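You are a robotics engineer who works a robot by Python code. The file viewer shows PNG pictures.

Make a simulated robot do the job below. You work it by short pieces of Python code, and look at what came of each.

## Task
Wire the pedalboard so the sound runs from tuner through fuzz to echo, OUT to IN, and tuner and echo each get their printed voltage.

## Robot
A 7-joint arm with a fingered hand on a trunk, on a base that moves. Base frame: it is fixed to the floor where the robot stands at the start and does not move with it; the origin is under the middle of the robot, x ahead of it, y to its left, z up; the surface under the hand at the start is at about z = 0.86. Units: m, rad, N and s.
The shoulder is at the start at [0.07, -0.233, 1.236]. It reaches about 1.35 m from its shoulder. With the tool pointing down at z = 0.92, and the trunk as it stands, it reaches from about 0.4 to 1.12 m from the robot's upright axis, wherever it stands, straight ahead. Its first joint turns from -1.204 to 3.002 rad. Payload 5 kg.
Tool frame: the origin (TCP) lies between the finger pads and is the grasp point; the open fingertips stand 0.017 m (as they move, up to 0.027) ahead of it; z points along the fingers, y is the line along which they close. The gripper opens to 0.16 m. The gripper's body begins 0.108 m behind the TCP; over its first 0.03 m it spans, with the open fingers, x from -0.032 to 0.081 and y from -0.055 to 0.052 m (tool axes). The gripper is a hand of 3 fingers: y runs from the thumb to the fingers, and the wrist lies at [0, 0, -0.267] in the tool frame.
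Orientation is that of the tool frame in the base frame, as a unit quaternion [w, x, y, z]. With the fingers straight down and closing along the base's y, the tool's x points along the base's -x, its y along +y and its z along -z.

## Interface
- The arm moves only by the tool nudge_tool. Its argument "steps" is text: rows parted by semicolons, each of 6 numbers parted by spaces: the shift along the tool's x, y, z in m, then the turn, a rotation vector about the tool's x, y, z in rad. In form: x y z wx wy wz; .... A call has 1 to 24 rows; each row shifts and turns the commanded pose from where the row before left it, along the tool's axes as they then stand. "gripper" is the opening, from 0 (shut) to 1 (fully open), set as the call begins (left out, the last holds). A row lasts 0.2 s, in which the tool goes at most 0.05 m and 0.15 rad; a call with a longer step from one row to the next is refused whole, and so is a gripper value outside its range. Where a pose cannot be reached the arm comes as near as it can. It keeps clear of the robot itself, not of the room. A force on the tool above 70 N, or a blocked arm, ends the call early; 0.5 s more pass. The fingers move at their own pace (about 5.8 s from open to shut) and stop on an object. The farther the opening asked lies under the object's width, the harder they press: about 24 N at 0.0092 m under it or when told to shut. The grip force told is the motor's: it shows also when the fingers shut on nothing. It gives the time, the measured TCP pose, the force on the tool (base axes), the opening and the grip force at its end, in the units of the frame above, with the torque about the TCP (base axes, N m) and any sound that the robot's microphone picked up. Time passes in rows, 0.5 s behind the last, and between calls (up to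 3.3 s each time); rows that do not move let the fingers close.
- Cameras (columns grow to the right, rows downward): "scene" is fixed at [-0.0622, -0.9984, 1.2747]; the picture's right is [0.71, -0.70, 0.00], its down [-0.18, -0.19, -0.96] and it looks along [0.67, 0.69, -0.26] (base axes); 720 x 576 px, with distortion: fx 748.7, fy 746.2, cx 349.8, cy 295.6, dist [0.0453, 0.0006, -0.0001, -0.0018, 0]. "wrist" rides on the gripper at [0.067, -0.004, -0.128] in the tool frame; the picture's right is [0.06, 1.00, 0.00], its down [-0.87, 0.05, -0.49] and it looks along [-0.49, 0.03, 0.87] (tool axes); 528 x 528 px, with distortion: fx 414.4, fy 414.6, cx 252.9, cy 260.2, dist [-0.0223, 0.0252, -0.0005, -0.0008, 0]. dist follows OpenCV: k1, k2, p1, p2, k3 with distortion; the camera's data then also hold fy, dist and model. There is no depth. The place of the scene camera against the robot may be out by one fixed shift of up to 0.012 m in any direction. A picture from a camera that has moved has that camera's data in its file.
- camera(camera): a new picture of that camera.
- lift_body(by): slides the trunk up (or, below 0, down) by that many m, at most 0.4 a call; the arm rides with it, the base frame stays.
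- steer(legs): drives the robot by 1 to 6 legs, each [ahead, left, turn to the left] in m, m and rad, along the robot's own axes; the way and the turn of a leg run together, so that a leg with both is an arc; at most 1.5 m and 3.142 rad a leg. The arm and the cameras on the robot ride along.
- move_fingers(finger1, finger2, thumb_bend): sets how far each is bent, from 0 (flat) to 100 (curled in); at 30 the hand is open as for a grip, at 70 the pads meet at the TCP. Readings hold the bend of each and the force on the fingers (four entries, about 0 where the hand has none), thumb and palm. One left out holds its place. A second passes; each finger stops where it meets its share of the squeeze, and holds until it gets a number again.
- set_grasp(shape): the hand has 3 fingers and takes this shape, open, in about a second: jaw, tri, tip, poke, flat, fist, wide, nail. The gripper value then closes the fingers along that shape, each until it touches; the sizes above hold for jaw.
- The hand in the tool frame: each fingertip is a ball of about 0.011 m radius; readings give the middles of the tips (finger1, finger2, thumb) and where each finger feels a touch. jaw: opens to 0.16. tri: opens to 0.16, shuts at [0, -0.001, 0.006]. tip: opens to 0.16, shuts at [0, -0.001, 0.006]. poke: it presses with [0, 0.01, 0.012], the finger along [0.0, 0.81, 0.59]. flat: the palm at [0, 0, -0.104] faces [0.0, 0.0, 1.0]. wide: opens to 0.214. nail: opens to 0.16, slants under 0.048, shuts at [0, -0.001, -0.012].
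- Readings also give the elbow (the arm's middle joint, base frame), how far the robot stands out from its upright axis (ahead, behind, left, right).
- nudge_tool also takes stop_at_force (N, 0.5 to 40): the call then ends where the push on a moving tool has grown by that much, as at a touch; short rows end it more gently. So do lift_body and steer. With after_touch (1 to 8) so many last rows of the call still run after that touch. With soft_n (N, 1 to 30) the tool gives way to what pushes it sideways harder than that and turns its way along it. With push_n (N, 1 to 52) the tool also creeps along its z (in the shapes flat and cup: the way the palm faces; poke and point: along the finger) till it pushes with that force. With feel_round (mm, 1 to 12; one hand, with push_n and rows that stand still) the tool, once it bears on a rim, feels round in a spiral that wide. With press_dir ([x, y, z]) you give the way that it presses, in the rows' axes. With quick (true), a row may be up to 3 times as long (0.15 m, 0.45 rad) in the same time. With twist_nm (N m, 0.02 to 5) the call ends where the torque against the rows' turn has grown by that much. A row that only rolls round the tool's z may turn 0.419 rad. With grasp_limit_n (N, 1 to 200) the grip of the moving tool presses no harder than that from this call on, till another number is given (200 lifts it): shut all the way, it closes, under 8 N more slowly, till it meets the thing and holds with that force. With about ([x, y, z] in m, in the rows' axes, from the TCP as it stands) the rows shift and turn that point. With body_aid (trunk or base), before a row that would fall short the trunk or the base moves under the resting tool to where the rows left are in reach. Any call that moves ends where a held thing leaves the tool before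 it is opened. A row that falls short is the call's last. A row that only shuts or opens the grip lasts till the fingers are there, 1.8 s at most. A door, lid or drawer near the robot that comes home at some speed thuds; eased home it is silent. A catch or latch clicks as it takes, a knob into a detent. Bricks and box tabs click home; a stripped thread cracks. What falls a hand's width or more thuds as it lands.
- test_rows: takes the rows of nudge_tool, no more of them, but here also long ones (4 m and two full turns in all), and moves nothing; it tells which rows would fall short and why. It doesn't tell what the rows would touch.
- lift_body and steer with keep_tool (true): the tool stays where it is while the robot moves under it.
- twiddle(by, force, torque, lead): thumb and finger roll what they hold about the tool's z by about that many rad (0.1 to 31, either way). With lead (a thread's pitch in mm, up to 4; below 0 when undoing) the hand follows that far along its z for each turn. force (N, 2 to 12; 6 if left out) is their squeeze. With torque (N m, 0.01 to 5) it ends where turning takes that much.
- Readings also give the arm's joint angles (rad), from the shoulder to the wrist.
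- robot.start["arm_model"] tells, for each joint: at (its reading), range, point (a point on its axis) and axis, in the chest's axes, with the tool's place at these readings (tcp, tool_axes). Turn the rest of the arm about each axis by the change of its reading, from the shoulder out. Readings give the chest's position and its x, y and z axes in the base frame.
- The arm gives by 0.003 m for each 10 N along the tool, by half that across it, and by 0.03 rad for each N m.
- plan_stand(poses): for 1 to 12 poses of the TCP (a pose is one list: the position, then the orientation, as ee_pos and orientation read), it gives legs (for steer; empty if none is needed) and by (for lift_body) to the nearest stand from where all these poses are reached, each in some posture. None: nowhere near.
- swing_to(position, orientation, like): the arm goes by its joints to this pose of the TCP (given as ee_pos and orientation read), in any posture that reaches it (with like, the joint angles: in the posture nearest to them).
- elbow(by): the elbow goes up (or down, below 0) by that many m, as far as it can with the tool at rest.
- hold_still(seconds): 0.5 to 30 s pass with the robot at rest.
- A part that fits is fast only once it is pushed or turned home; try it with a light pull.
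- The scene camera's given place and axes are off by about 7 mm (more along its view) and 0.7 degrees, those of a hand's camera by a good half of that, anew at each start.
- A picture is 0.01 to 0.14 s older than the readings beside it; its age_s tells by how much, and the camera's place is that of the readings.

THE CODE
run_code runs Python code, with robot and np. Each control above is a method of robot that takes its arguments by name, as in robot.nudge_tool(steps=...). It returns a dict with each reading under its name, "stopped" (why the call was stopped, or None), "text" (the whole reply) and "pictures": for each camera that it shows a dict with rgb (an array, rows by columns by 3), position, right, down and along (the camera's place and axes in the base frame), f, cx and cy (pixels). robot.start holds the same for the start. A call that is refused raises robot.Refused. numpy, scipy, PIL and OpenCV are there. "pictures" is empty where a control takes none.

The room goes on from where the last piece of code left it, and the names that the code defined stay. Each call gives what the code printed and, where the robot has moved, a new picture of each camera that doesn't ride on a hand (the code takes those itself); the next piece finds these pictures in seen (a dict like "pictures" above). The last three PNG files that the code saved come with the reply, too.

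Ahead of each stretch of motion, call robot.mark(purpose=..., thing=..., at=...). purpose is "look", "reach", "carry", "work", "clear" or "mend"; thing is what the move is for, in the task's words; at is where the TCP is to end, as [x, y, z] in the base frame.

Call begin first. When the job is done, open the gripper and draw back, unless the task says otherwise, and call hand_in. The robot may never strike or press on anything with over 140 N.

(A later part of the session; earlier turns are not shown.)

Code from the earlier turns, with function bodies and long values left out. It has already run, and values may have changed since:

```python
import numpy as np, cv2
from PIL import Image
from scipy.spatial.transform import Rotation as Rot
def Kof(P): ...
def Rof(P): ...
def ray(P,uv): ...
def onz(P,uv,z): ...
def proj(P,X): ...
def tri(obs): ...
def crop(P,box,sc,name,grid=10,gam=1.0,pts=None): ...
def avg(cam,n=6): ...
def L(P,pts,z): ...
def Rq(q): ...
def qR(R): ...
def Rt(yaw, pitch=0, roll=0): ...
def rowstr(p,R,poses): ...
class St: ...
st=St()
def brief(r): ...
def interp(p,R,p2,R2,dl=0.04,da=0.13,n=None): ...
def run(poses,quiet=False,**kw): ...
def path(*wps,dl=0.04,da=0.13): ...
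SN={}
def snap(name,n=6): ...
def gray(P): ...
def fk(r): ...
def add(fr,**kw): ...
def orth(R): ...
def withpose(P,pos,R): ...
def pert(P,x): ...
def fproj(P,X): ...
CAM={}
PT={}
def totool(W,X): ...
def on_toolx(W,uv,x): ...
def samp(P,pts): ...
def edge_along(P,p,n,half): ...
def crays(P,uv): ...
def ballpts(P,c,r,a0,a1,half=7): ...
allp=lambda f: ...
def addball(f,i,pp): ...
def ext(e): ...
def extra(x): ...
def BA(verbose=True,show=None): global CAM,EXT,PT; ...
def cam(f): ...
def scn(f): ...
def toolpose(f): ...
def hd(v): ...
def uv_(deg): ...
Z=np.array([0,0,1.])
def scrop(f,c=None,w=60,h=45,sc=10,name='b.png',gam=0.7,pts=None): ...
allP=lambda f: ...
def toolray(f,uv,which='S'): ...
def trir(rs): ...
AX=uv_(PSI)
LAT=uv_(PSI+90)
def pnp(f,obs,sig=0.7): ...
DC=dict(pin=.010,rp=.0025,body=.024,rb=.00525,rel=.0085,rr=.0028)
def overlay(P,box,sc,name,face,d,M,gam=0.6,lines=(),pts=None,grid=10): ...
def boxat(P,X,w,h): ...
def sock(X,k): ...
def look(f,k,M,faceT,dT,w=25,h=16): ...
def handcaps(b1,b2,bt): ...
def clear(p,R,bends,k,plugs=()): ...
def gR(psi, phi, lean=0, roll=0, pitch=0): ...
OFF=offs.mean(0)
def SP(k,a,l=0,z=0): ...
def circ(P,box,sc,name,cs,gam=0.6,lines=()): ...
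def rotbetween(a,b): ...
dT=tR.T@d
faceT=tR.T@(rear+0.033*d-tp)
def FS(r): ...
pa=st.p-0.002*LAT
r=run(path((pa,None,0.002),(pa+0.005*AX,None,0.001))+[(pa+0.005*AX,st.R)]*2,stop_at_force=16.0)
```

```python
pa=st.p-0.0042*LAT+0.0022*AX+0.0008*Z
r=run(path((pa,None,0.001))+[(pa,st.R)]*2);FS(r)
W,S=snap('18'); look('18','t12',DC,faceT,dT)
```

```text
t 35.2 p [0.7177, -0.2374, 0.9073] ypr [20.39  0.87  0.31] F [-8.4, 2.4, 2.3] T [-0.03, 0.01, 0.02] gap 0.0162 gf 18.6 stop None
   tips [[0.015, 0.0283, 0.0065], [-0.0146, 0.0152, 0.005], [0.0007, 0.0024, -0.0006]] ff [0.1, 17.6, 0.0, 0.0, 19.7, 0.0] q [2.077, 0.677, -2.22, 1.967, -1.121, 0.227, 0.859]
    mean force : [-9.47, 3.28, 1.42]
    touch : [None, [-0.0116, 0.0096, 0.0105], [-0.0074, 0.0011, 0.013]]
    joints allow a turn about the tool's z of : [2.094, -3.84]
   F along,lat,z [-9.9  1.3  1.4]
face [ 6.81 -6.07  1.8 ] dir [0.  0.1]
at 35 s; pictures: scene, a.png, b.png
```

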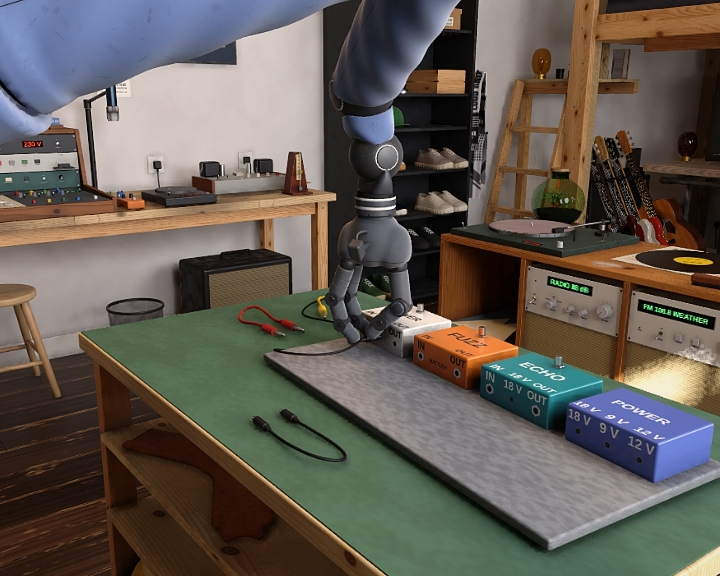

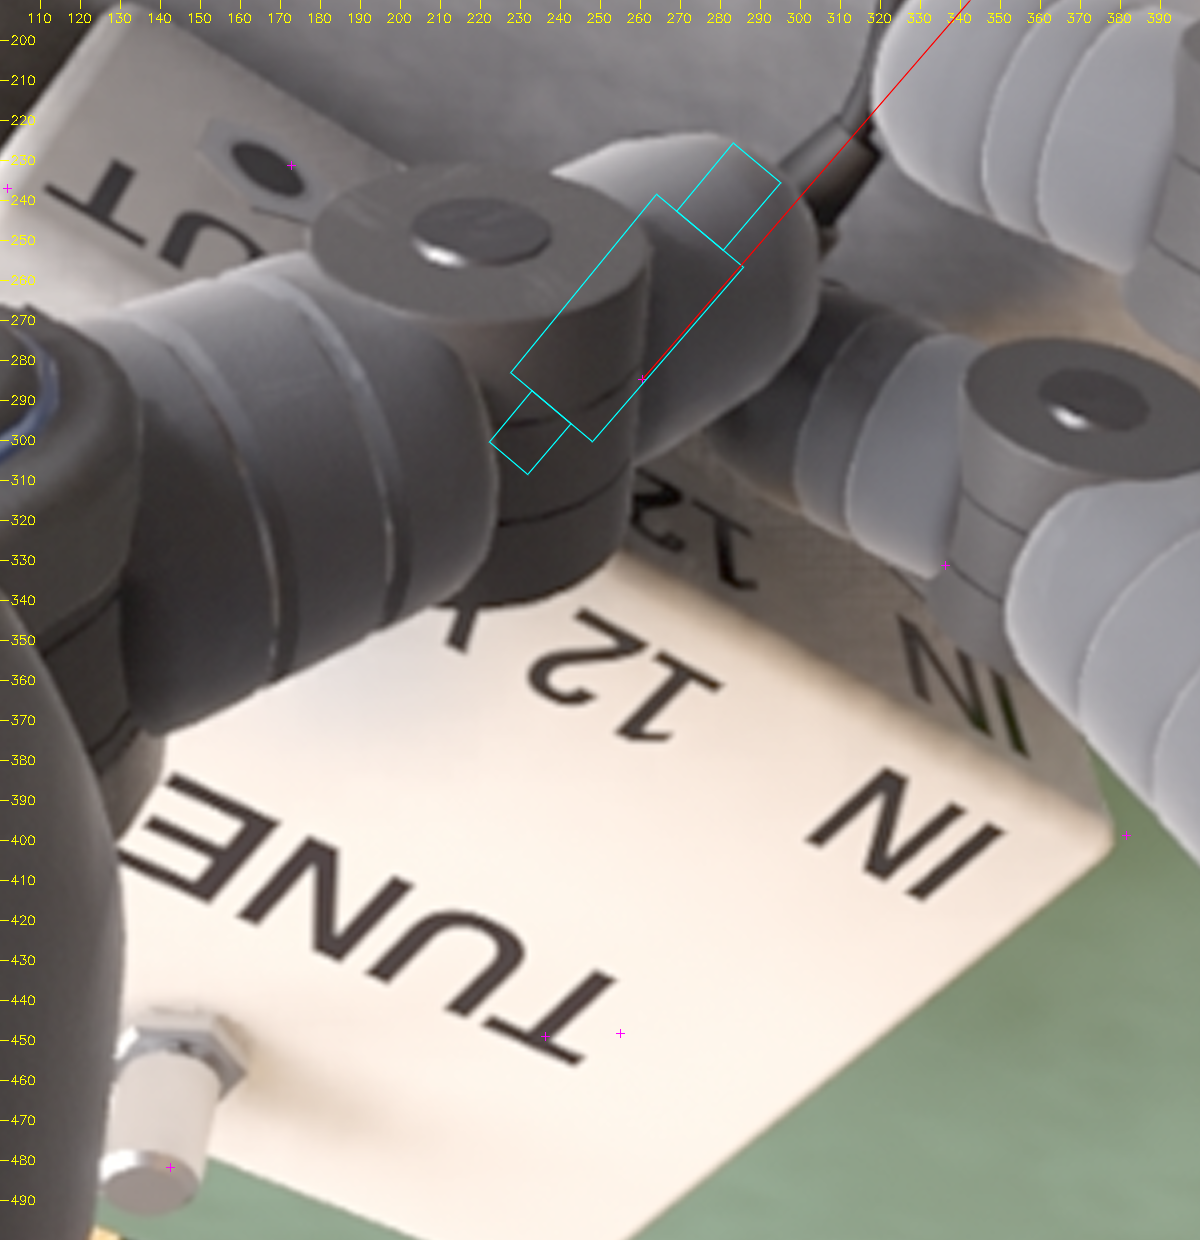

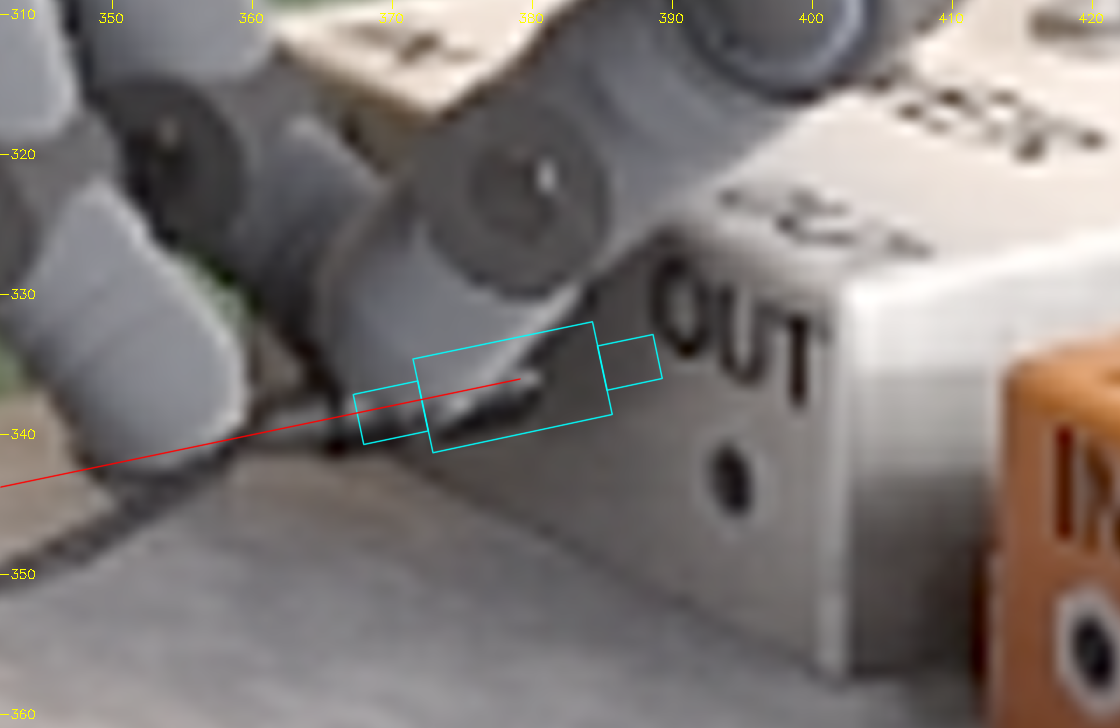

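```python
pnp('15',dict(tOUT=(146,238.8),tTL=(359,406.5),tT=(215.5,457)))
pnp('17',dict(tOUT=(158.5,235.7),tTL=(372,405.5),tT=(226.5,455.2),tsw=(131,491.5)))
pnp('18',dict(tOUT=(167,232.2),tTL=(379,401),tT=(234,450.5),tsw=(137.5,486.5)))
for f,a,b in(('12',(286.3,232.8),(359.5,342.2)),('15',(291.8,220.3),(359.8,341)),('17',(311,224.8),(358.7,340.1)),('18',(314.5,223.3),(360.2,340))):
    X,e=tri([(cam(f),a),(CAM['S'],b)]);print(f,sock(X,'t12'),e)
tp,tR=toolpose('18');print([sock(tp+tR@np.array(t),'t12').tolist() for t in list(SN['18'][0]['tips'])+r['touch'][1:]])
print(r['text'])
ims=[crop(SN[f][1],(352,326,392,350),14,'a.png',gam=0.55) for f in('9','13','14','15','17','18')]
Image.fromarray(np.vstack([np.hstack(ims[i:i+2]) for i in(0,2,4)])).save('a.png')
```

```text
pnp [ 0.0004  0.0005  0.     -0.0016  0.0001  0.0038] [[1.0, -0.0], [0.2, -0.1], [-1.4, 0.2]]
pnp [ 0.0006  0.0003  0.0019 -0.0006  0.0008  0.0039] [[1.1, 0.7], [0.2, -0.6], [-0.6, 1.1], [-0.6, -1.0]]
pnp [ 0.0012 -0.0003  0.0016  0.0006  0.002   0.0028] [[0.6, 0.0], [0.1, -0.2], [-1.3, 1.4], [0.4, -0.9]]
12 [-37.27  -1.19  -2.88] [0.1, 0.1]
15 [-36.22  -1.06  -1.13] [0.3, 0.3]
17 [-35.6    2.46  -0.83] [0.6, 0.6]
18 [-33.74   1.65  -0.78] [0.3, 0.3]
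[[-45.56, 7.05, 5.32], [-13.52, 11.56, 7.11], [-19.77, -7.47, 12.39], [-13.07, 5.31, 1.52], [-12.12, -4.09, -1.11]]
time_s: 35.2
ee_pos: [0.7177, -0.2374, 0.9073]
orientation: [0.007, -0.177, 0.984, 0.004]
wrist_force: [-8.4, 2.4, 2.3]
mean force: [-9.47, 3.28, 1.42]
torque: [-0.03, 0.01, 0.02]
finger_gap: 0.0162
gripper_force: 18.6
shape: fingers
bend: [61.0, 68.0, 75.0]
finger forces: [0.1, 17.6, 0.0, 0.0, 19.7, 0.0]
fingertips: [[0.015, 0.0283, 0.0065], [-0.0146, 0.0152, 0.005], [0.0007, 0.0024, -0.0006]]
touch: [-, [-0.0116, 0.0096, 0.0105], [-0.0074, 0.0011, 0.013]]
joint angles: [2.077, 0.677, -2.22, 1.967, -1.121, 0.227, 0.859]
elbow: [0.4788, -0.5598, 1.4362]
joints allow a turn about the tool's z of: [2.094, -3.84]
trunk travel left (down, up): [-0.625, 0.315]
robot x, y, heading: [-0.0003, 0.0019, -0.0]
stands out: [0.77, 0.28, 0.28, 0.664]
chest position: [0.0036, -0.0044, 1.2335]
chest axes: [[1.0, 0.0001, -0.0035], [-0.0001, 1.0, 0.0037], [0.0035, -0.0037, 1.0]]
at 35 s; pictures: a.png
```

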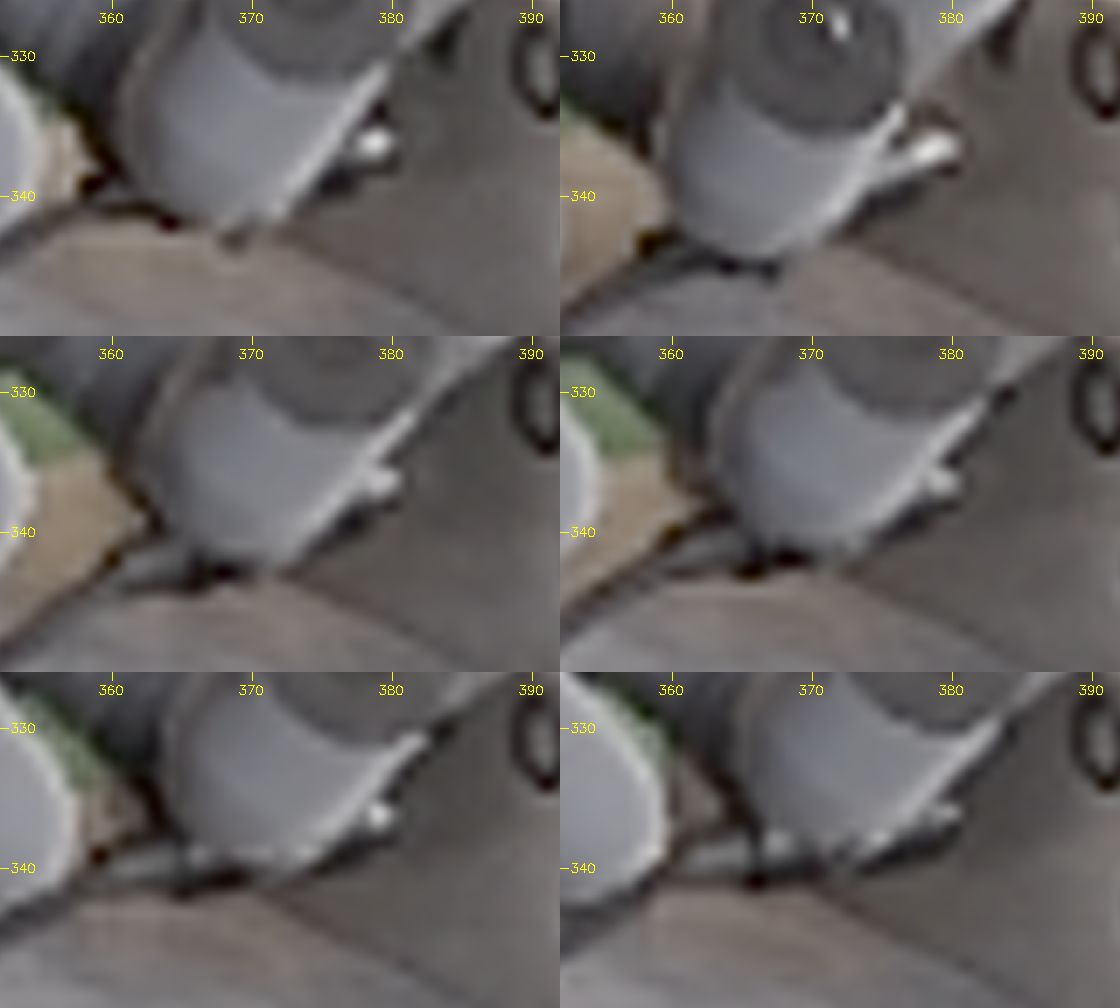

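```python
def about(piv,Q,f):
    tp,tR=toolpose(f);return st.p+(Q@(tp-piv)+piv-tp),Q@st.R
p2,R2=about(SP('t12',-12.6,0.5,2),Rot.from_rotvec(-np.radians(6)*LAT).as_matrix(),'18')
p2=p2+0.0004*Z; p3=p2+0.0028*AX-0.0003*LAT
r=run(path((p2,R2),(p3,None,0.001),da=0.06)+[(p3,R2)]*2);FS(r)
W,S=snap('19'); look('19','t12',DC,faceT,dT)
```

```text
t 36.5 p [0.7196, -0.2357, 0.9092] ypr [21.03  5.66 -2.8 ] F [-0.7, 5.1, 1.1] T [0.08, 0.07, 0.03] gap 0.0143 gf 5.5 stop stopped in row 3: the held thing left the tool; the commanded pose is now the measured one
   tips [[0.0145, 0.0265, 0.0056], [-0.0149, 0.0096, 0.0039], [-0.0002, 0.0032, -0.0042]] ff [0.0, 11.0, 0.0, 0.0, 0.1, 0.1] q [2.086, 0.689, -2.218, 2.03, -1.108, 0.11, 0.897]
    touch : [None, [-0.0099, 0.0073, 0.0089], None]
    joints allow a turn about the tool's z of : [2.094, -3.84]
    heard : snap
    stopped in row 3 : the held thing left the tool; the commanded pose is now the measured one
   F along,lat,z [-1.7  4.9  1.1]
face [ 8.2  -4.2   4.48] dir [0.5 5.8]
at 37 s; pictures: scene, a.png, b.png
```

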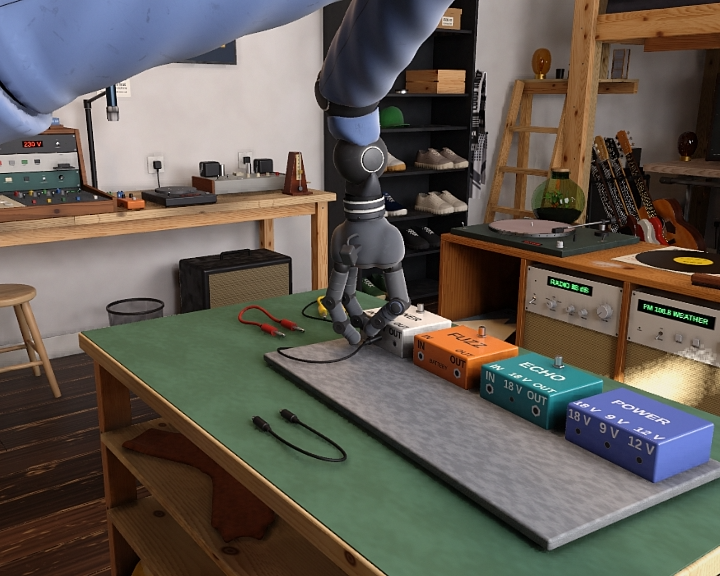

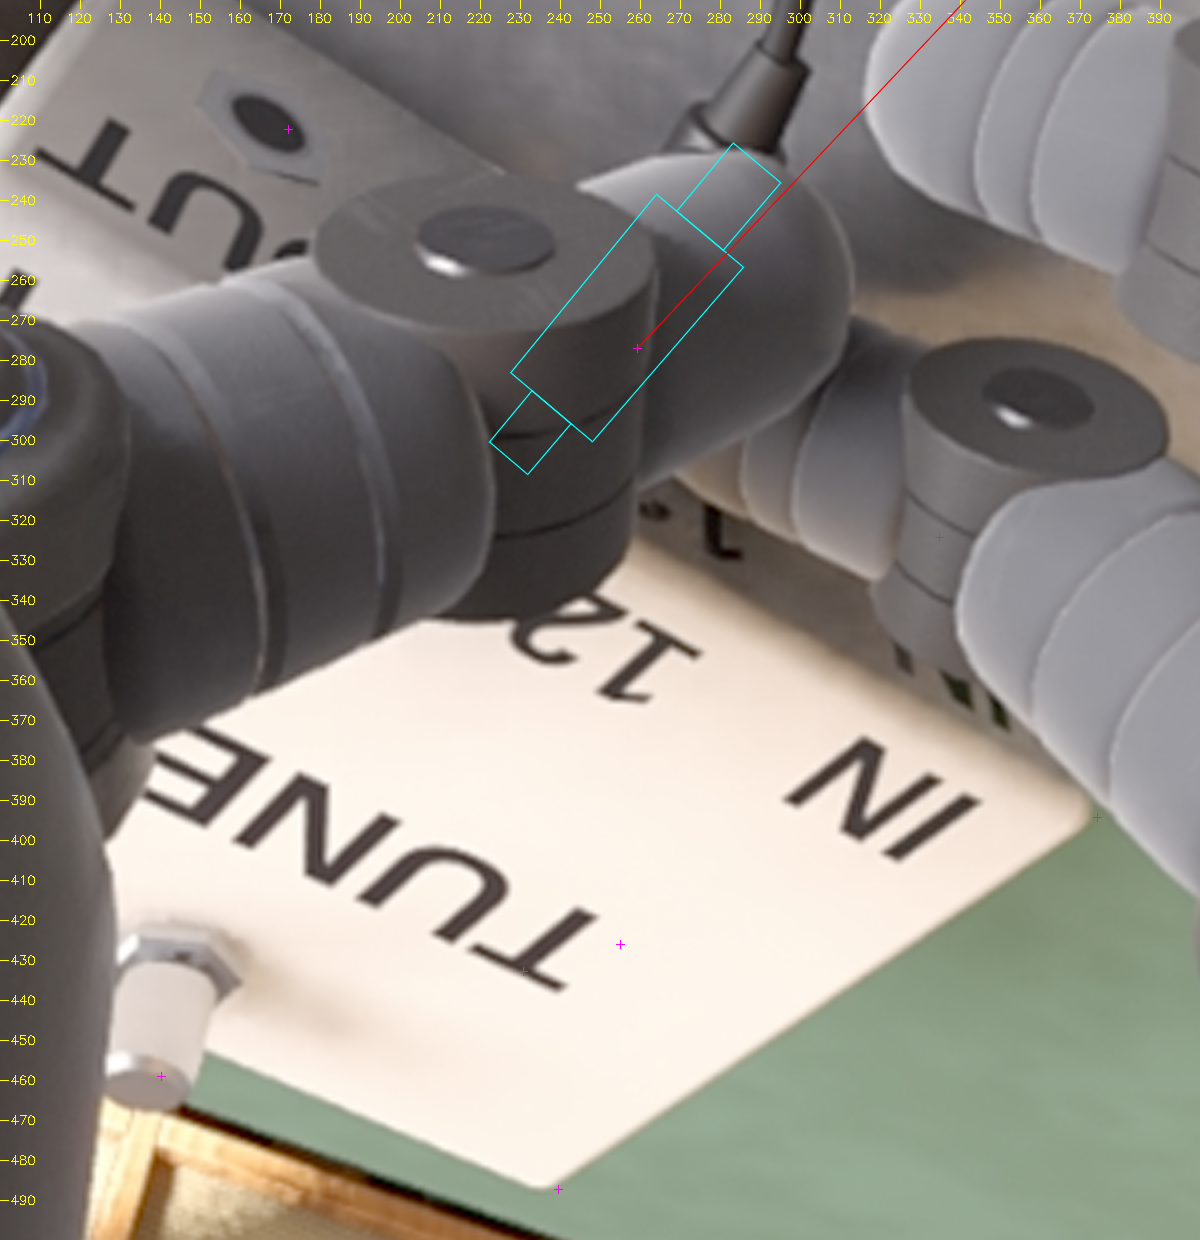

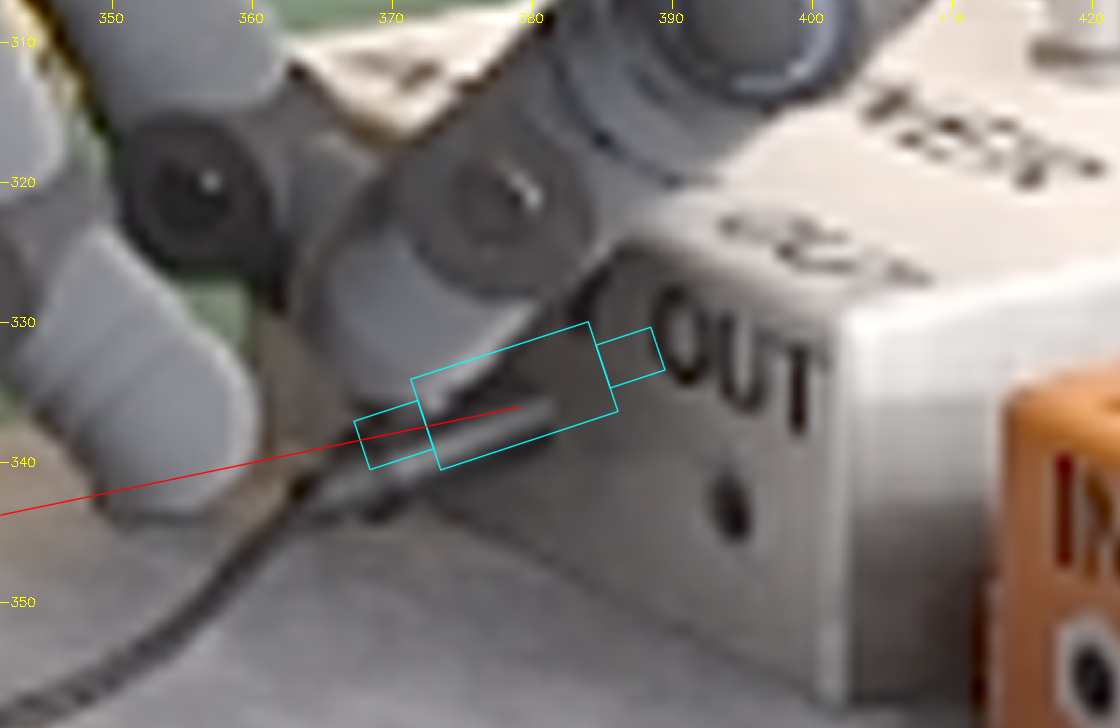

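```python
robot.mark(purpose='clear',thing='plug in tuner 12 V socket',at=(st.p+0.03*Z-0.02*AX+0.02*LAT).tolist())
r=robot.move_fingers(finger2=63); st.last=r; brief(r)
r=run(path((st.p+0.012*Z-0.008*AX+0.002*LAT,None,0.008),(st.p+0.03*Z-0.02*AX+0.02*LAT,Rt(15),0.015)))
W,S=snap('20')
crop(W,(0,100,400,500),3,'a.png',grid=20,gam=0.6,pts=allP('20'))
overlay(scn('20'),(340,316,400,356),20,'b.png',PT['t12'],AX,DC)
```

```text
t 37.8 p [0.7178, -0.2356, 0.9101] ypr [21.04  5.71 -3.16] F [-5.6, 3.8, 5.5] T [-0.12, -0.18, -0.03] gap 0.0208 gf 4.4 stop None
   tips [[0.0145, 0.0265, 0.0056], [-0.0149, 0.024, 0.0053], [0.0, -0.0052, 0.0017]] ff [0.0, 0.0, 0.0, 0.1, 8.6, 0.0] q [2.087, 0.688, -2.218, 2.033, -1.112, 0.105, 0.906]
    mean force : [-2.35, 2.61, 2.87]
    touch : [None, None, [-0.0077, -0.0249, -0.0098]]
t 39.2 p [0.7026, -0.2113, 0.9406] ypr [14.93  0.24  0.08] F [0.2, 0.5, -0.8] T [0.0, 0.04, 0.03] gap 0.0168 gf 0.1 stop None
   tips [[0.0145, 0.0265, 0.0056], [-0.0146, 0.0246, 0.0059], [-0.0004, 0.0008, -0.0019]] ff [0.0, 0.0, 0.0, 0.0, 0.0, 0.0] q [2.101, 0.658, -2.168, 2.002, -1.169, 0.262, 1.016]
    joints allow a turn about the tool's z of : [1.92, -4.014]
at 39 s; pictures: scene, a.png, b.png
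```

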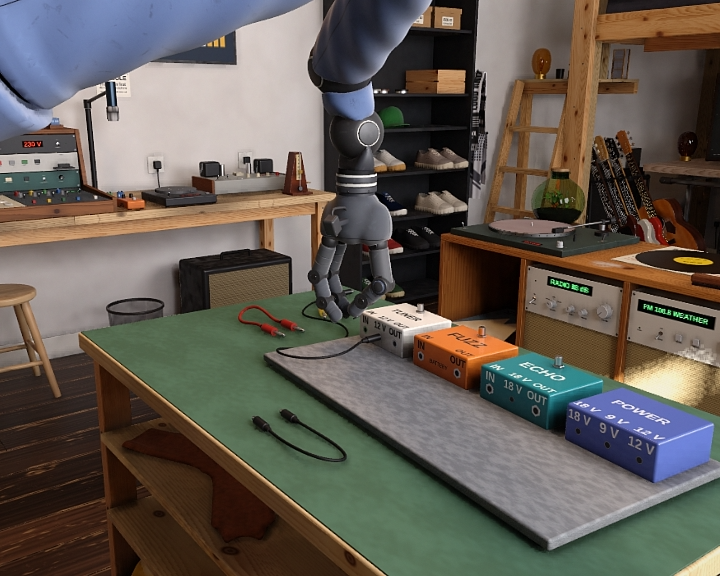

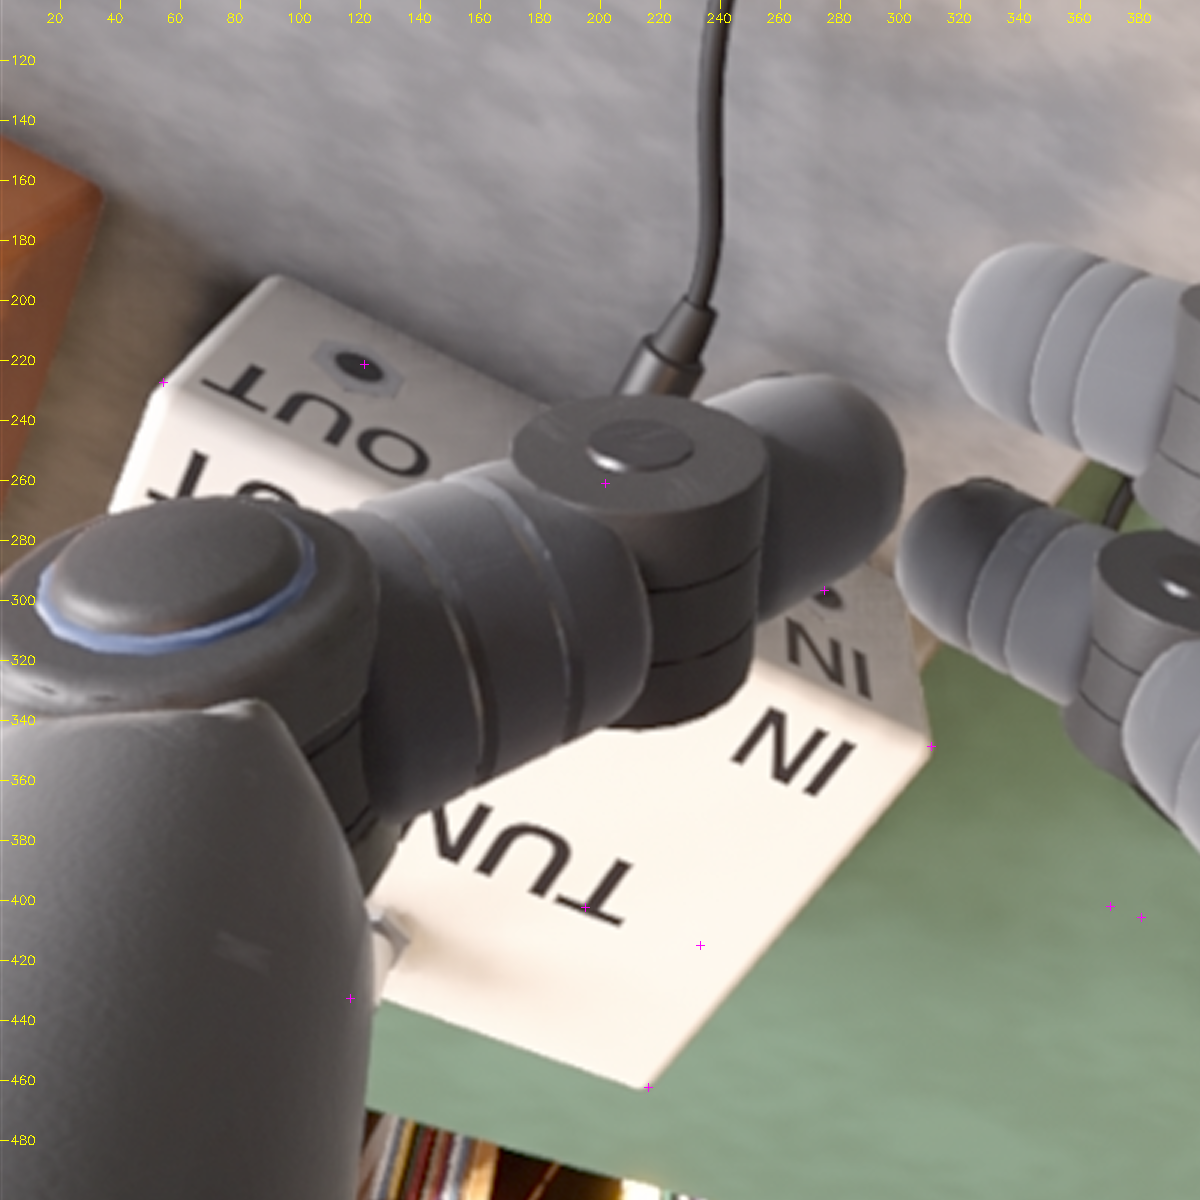

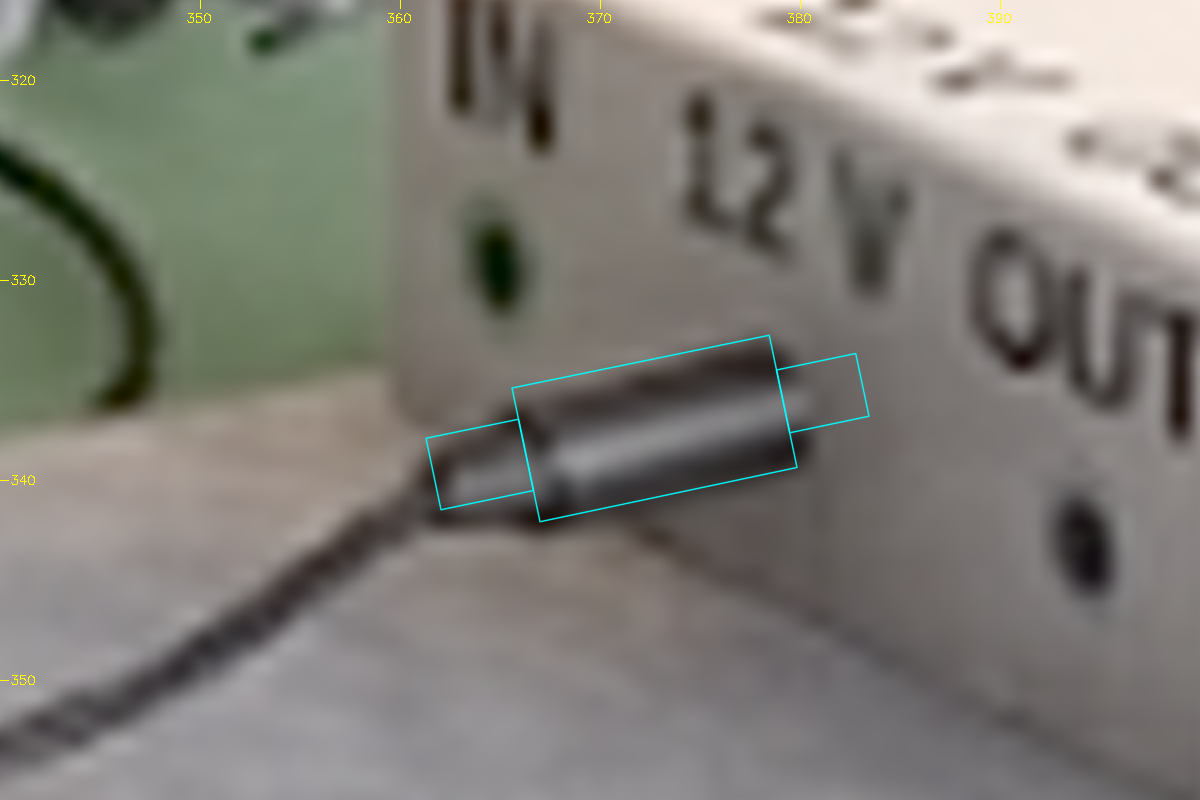

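```python
psi=hd(PT['r2tip']-PT['r2rear']);dR=uv_(psi);faceR=PT['r2tip']-0.0272*dR;print(psi,faceR,np.linalg.norm(PT['r2tip']-PT['r2rear']))
Rg=Rt(psi+6);pg=faceR-0.0265*dR;pg[2]=0.905
mid=(np.array([0.71,-0.13,0.975]),Rt(-35))
print(robot.test_rows(steps=rowstr(st.p,st.R,path(mid,(pg+OFF,Rg),(pg-0.03*Z,Rg))))['text'])
robot.mark(purpose='reach',thing='plug of the red patch lead',at=(pg-0.026*Z).tolist())
r=run(path(mid),gripper=0.115);print(r['shape'])
```

```text
-94.29609239831308 [ 0.727  -0.0355  0.8671] 0.06761740332022563
every row is in reach
fingertips at the last pose, as now bent (base frame): [[0.756, 0.006, 0.868], [0.754, -0.024, 0.868], [0.73, -0.01, 0.876]]
t 41.1 p [0.7083, -0.1316, 0.9749] ypr [-35.28   0.03  -0.11] F [-0.1, -0.6, -0.2] T [0.01, 0.0, 0.0] gap 0.0191 gf 0.0 stop None
   tips [[0.0154, 0.0181, -0.0116], [-0.015, 0.0179, -0.0125], [-0.0004, -0.0227, -0.014]] ff [0.0, 0.0, 0.0, 0.0, 0.0, 0.1] q [2.07, 0.545, -2.04, 1.955, -1.236, 0.314, 1.979]
    joints allow a turn about the tool's z of : [1.047, -5.061]
nail
at 41 s; pictures: scene
```

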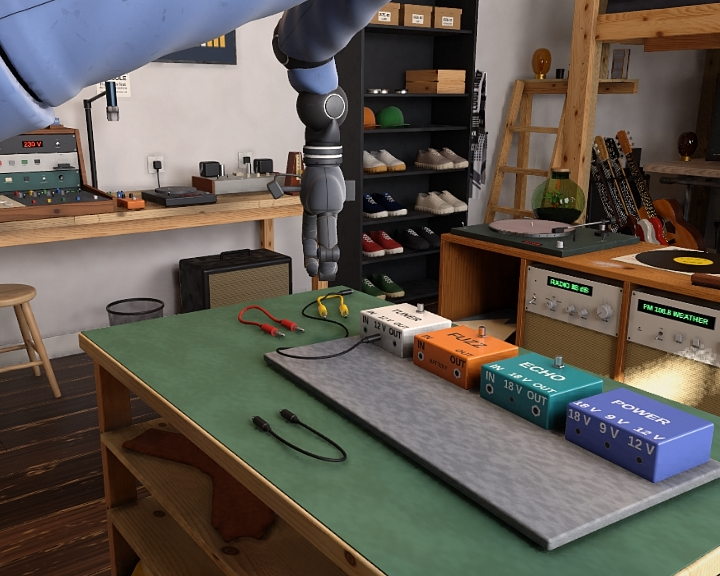

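```python
W,S=snap('21')
crop(W,(0,0,528,528),2.2,'a.png',grid=20,gam=0.55,pts=allP('21')); scrop('21',c=st.p+0.02*Z,w=40,h=35,sc=14)
for n,f,uv,x in [('th13','13',(208,245),0.0128),('f2 13','13',(359,290),-0.004),('th12','12',(152.5,240),0.0128),('f2 12','12',(385,292),-0.004)]:
    o,d=toolray(f,uv,'W');print(n,o+d*(x-o[0])/d[0],SN[f][0]['tips'][1:].tolist())
```

```text
th13 [ 0.0128 -0.0184 -0.0194] [[-0.0147, 0.0095, 0.0043], [-0.0001, -0.0041, 0.0011]]
f2 13 [-0.004   0.03   -0.0122] [[-0.0147, 0.0095, 0.0043], [-0.0001, -0.0041, 0.0011]]
th12 [ 0.0128 -0.0344 -0.0183] [[-0.0148, 0.0201, 0.0062], [0.0004, -0.0215, 0.0054]]
f2 12 [-0.004   0.0384 -0.0126] [[-0.0148, 0.0201, 0.0062], [0.0004, -0.0215, 0.0054]]
at 41 s; pictures: a.png, b.png
```

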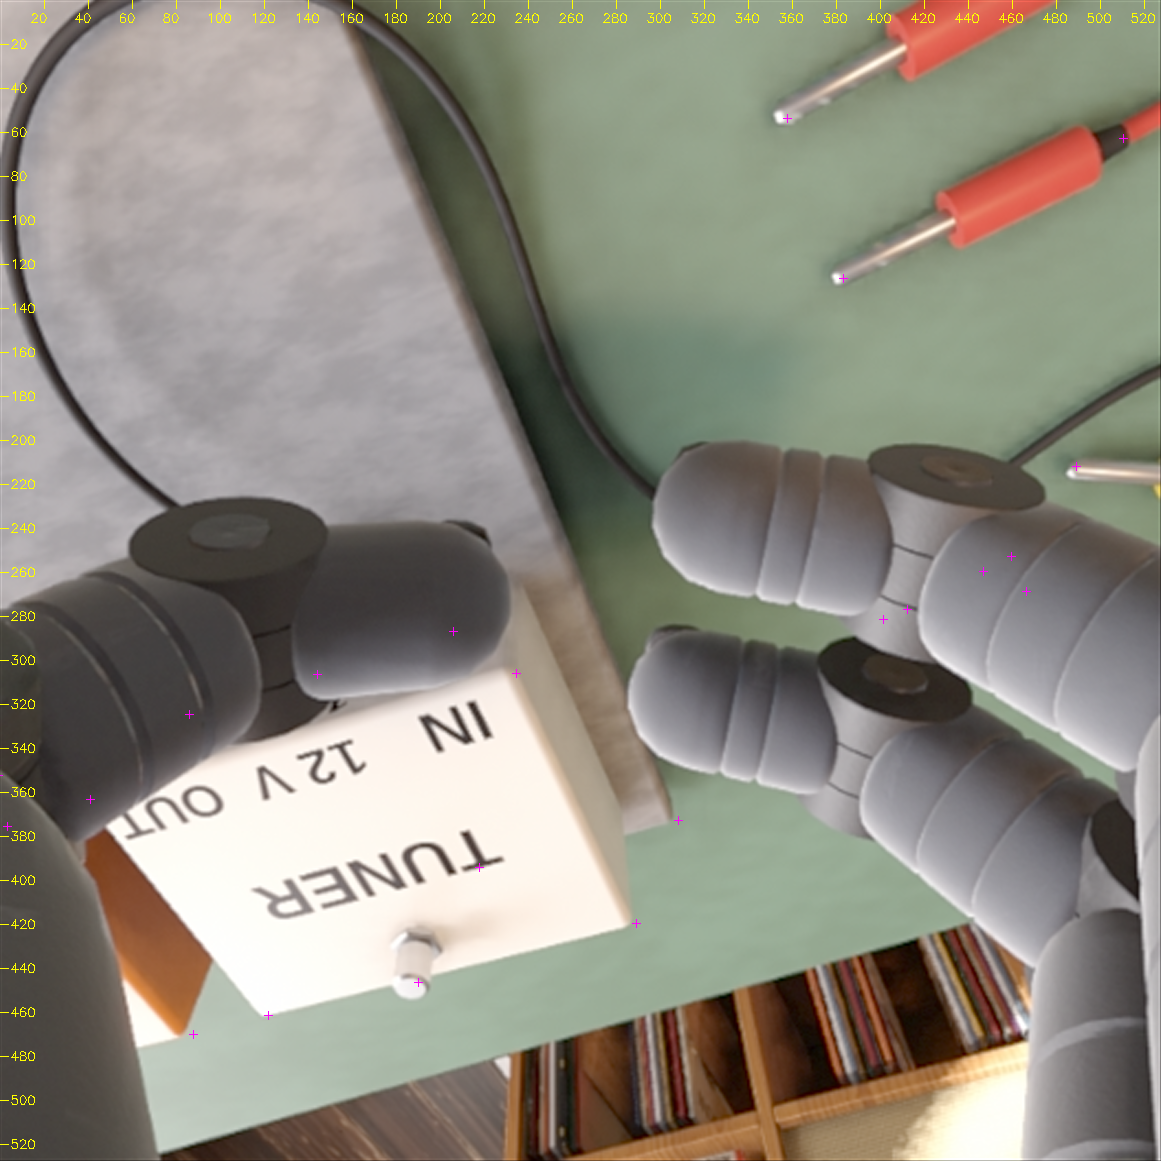

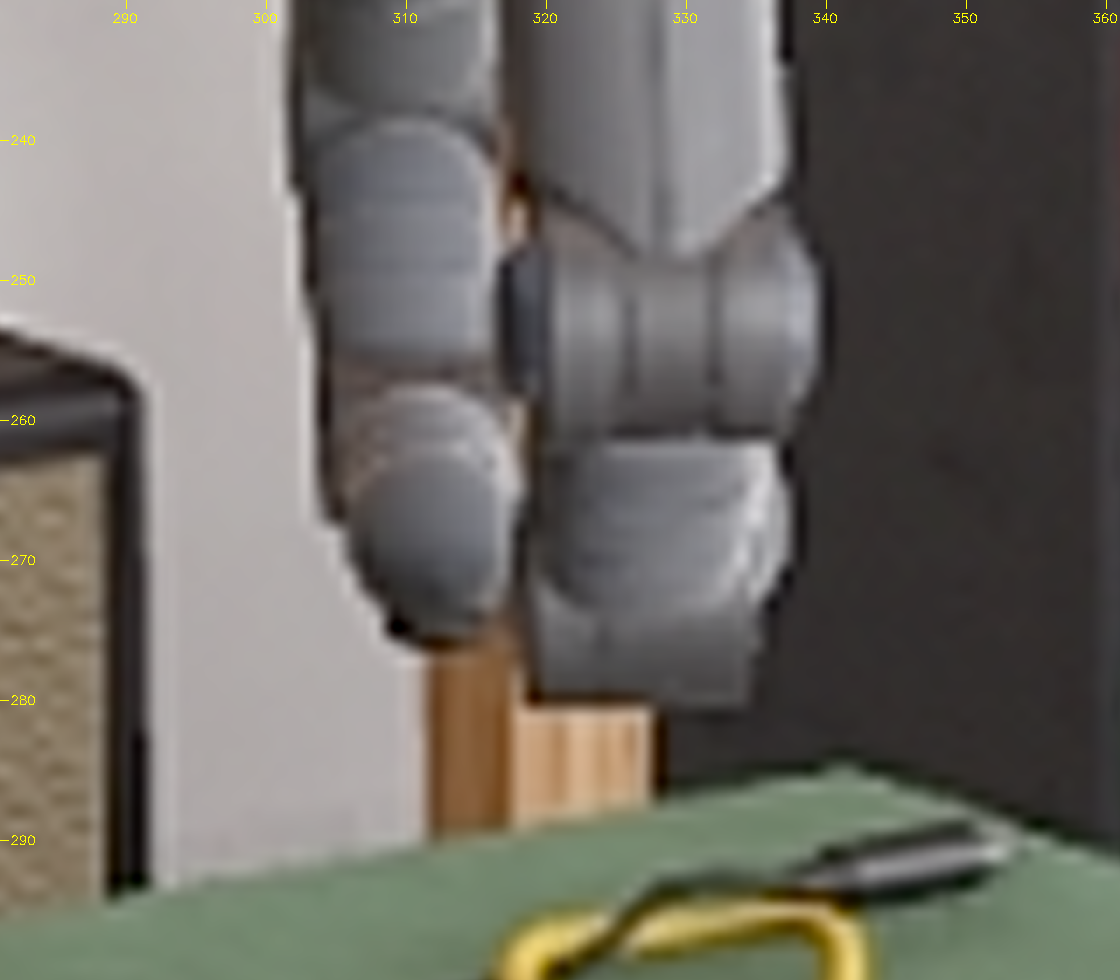

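```python
pg[2]=0.902
r=run(path((pg+OFF+0.02*Z,Rg),(pg+OFF,Rg,0.012)),quiet=True)
r=robot.move_fingers(finger1=65.3,finger2=65.3,thumb_bend=65.5); st.last=r; brief(r)
W,S=snap('22')
crop(W,(100,130,400,400),4,'a.png',gam=0.6,pts=allP('22')); scrop('22')
```

```text
t 44.8 p [0.7292, -0.012, 0.9031] ypr [-88.22   0.16  -0.  ] F [0.8, -0.3, 0.0] T [0.03, 0.0, 0.01] gap 0.013 gf 0.1 stop None
   tips [[0.0151, 0.0112, -0.0025], [-0.015, 0.0111, -0.0018], [-0.0003, -0.0131, -0.004]] ff [0.0, 0.0, 0.0, 0.0, 0.1, 0.0] q [1.888, 0.358, -1.941, 1.82, -1.255, 0.22, 2.981]
    mean force : [0.2, -0.06, -0.17]
at 45 s; pictures: scene, a.png, b.png
```

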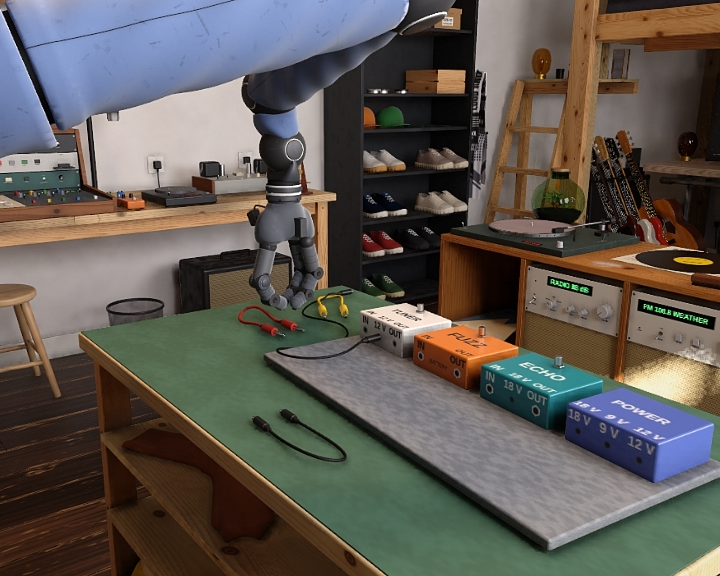

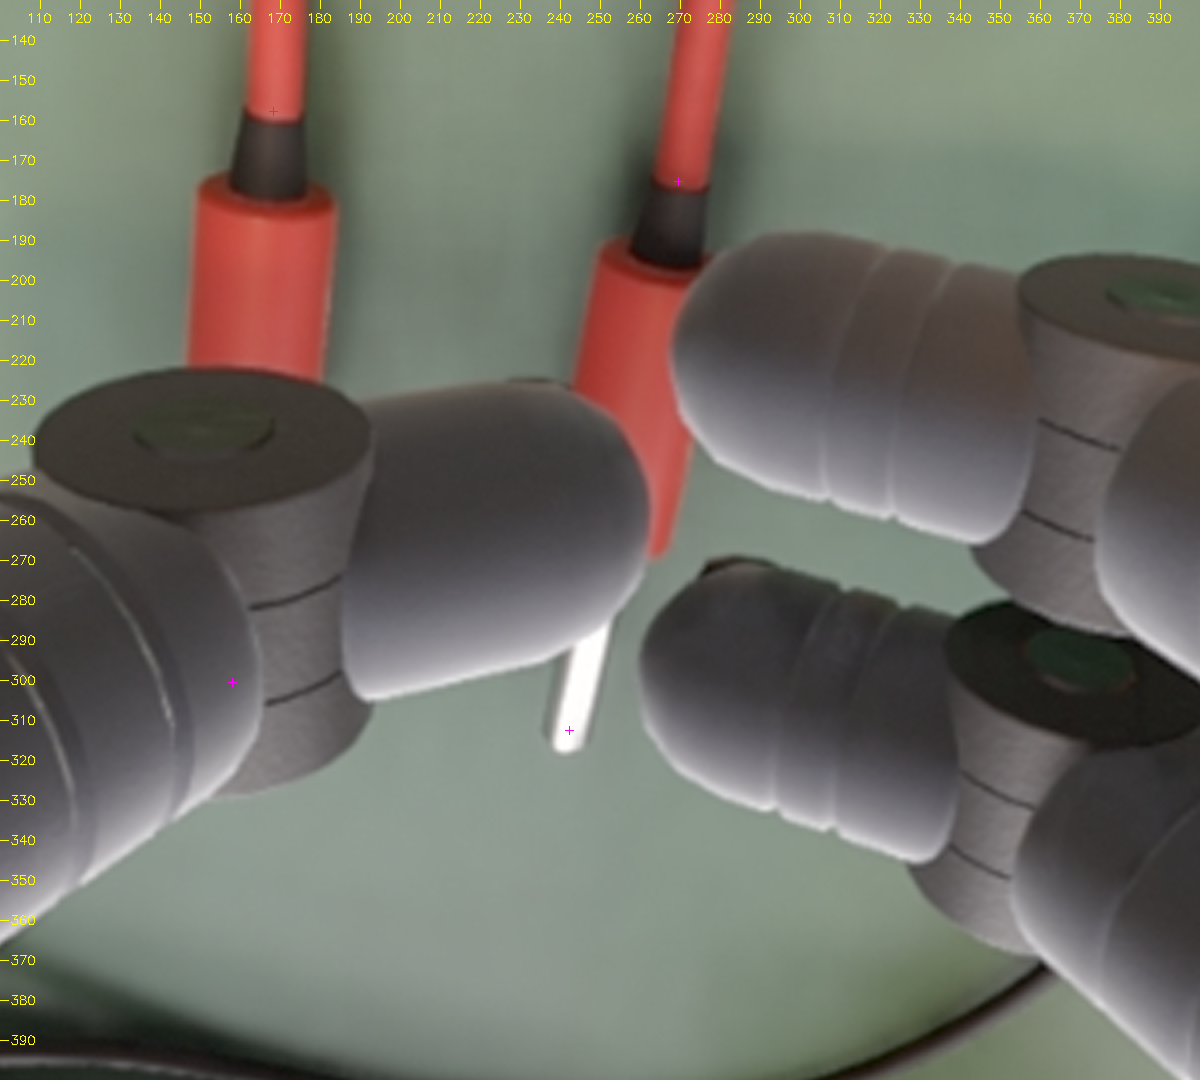

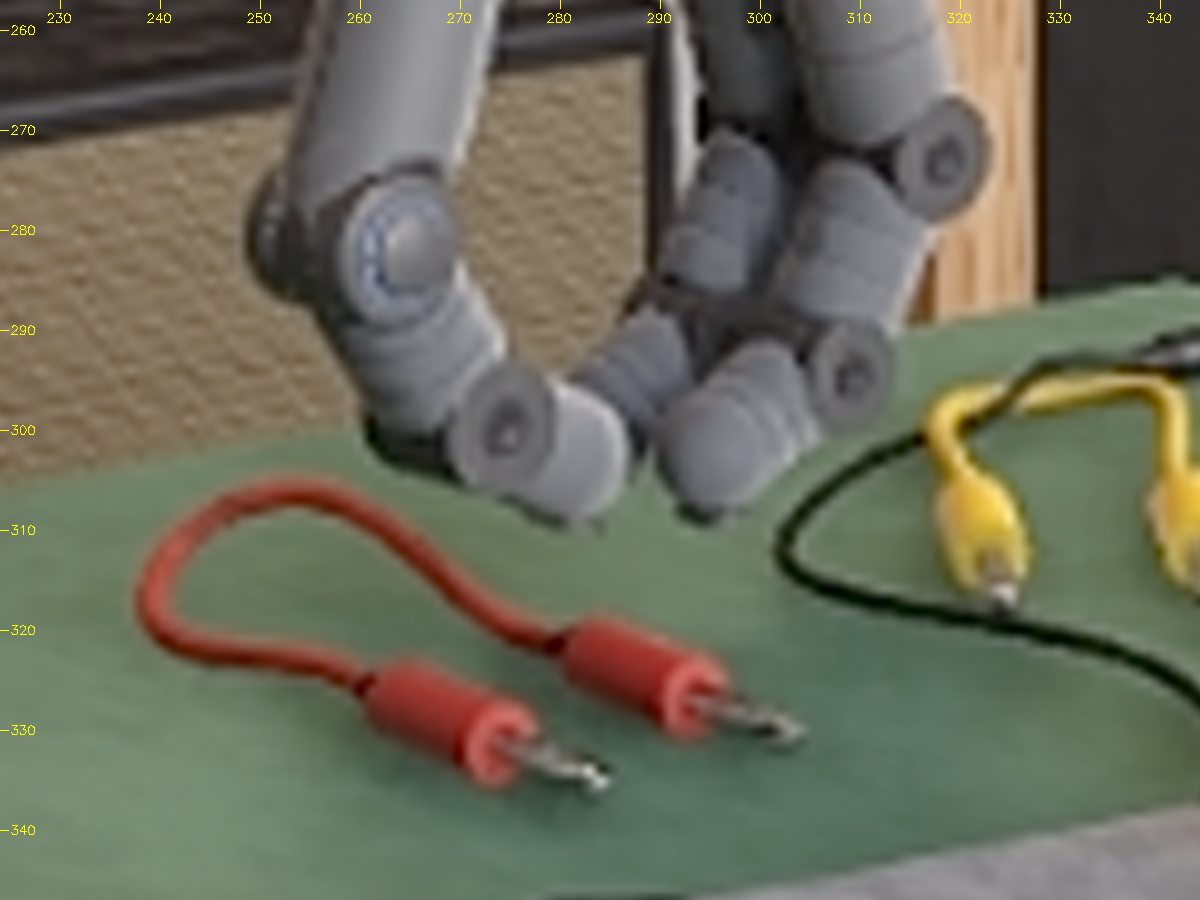

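```python
r=robot.hold_still(seconds=0.5); st.last=r; brief(r); print(r['bend'])
W,S=snap('23')
crop(W,(100,130,400,400),4,'a.png',gam=0.6,pts=allP('23')); scrop('23')
```

```text
t 45.3 p [0.7292, -0.012, 0.9031] ypr [-88.22   0.16  -0.  ] F [0.5, 0.3, 0.0] T [-0.01, 0.0, -0.02] gap 0.0232 gf 0.1 stop None
   tips [[0.0152, 0.0185, 0.0046], [-0.0148, 0.0169, 0.0037], [0.0005, -0.0166, 0.0006]] ff [0.0, 0.1, 0.0, 0.0, 0.0, 0.1] q [1.888, 0.358, -1.941, 1.82, -1.255, 0.22, 2.981]
    mean force : [-0.05, 0.32, -0.23]
[67.0, 67.0, 65.0]
at 45 s; pictures: scene, a.png, b.png
```

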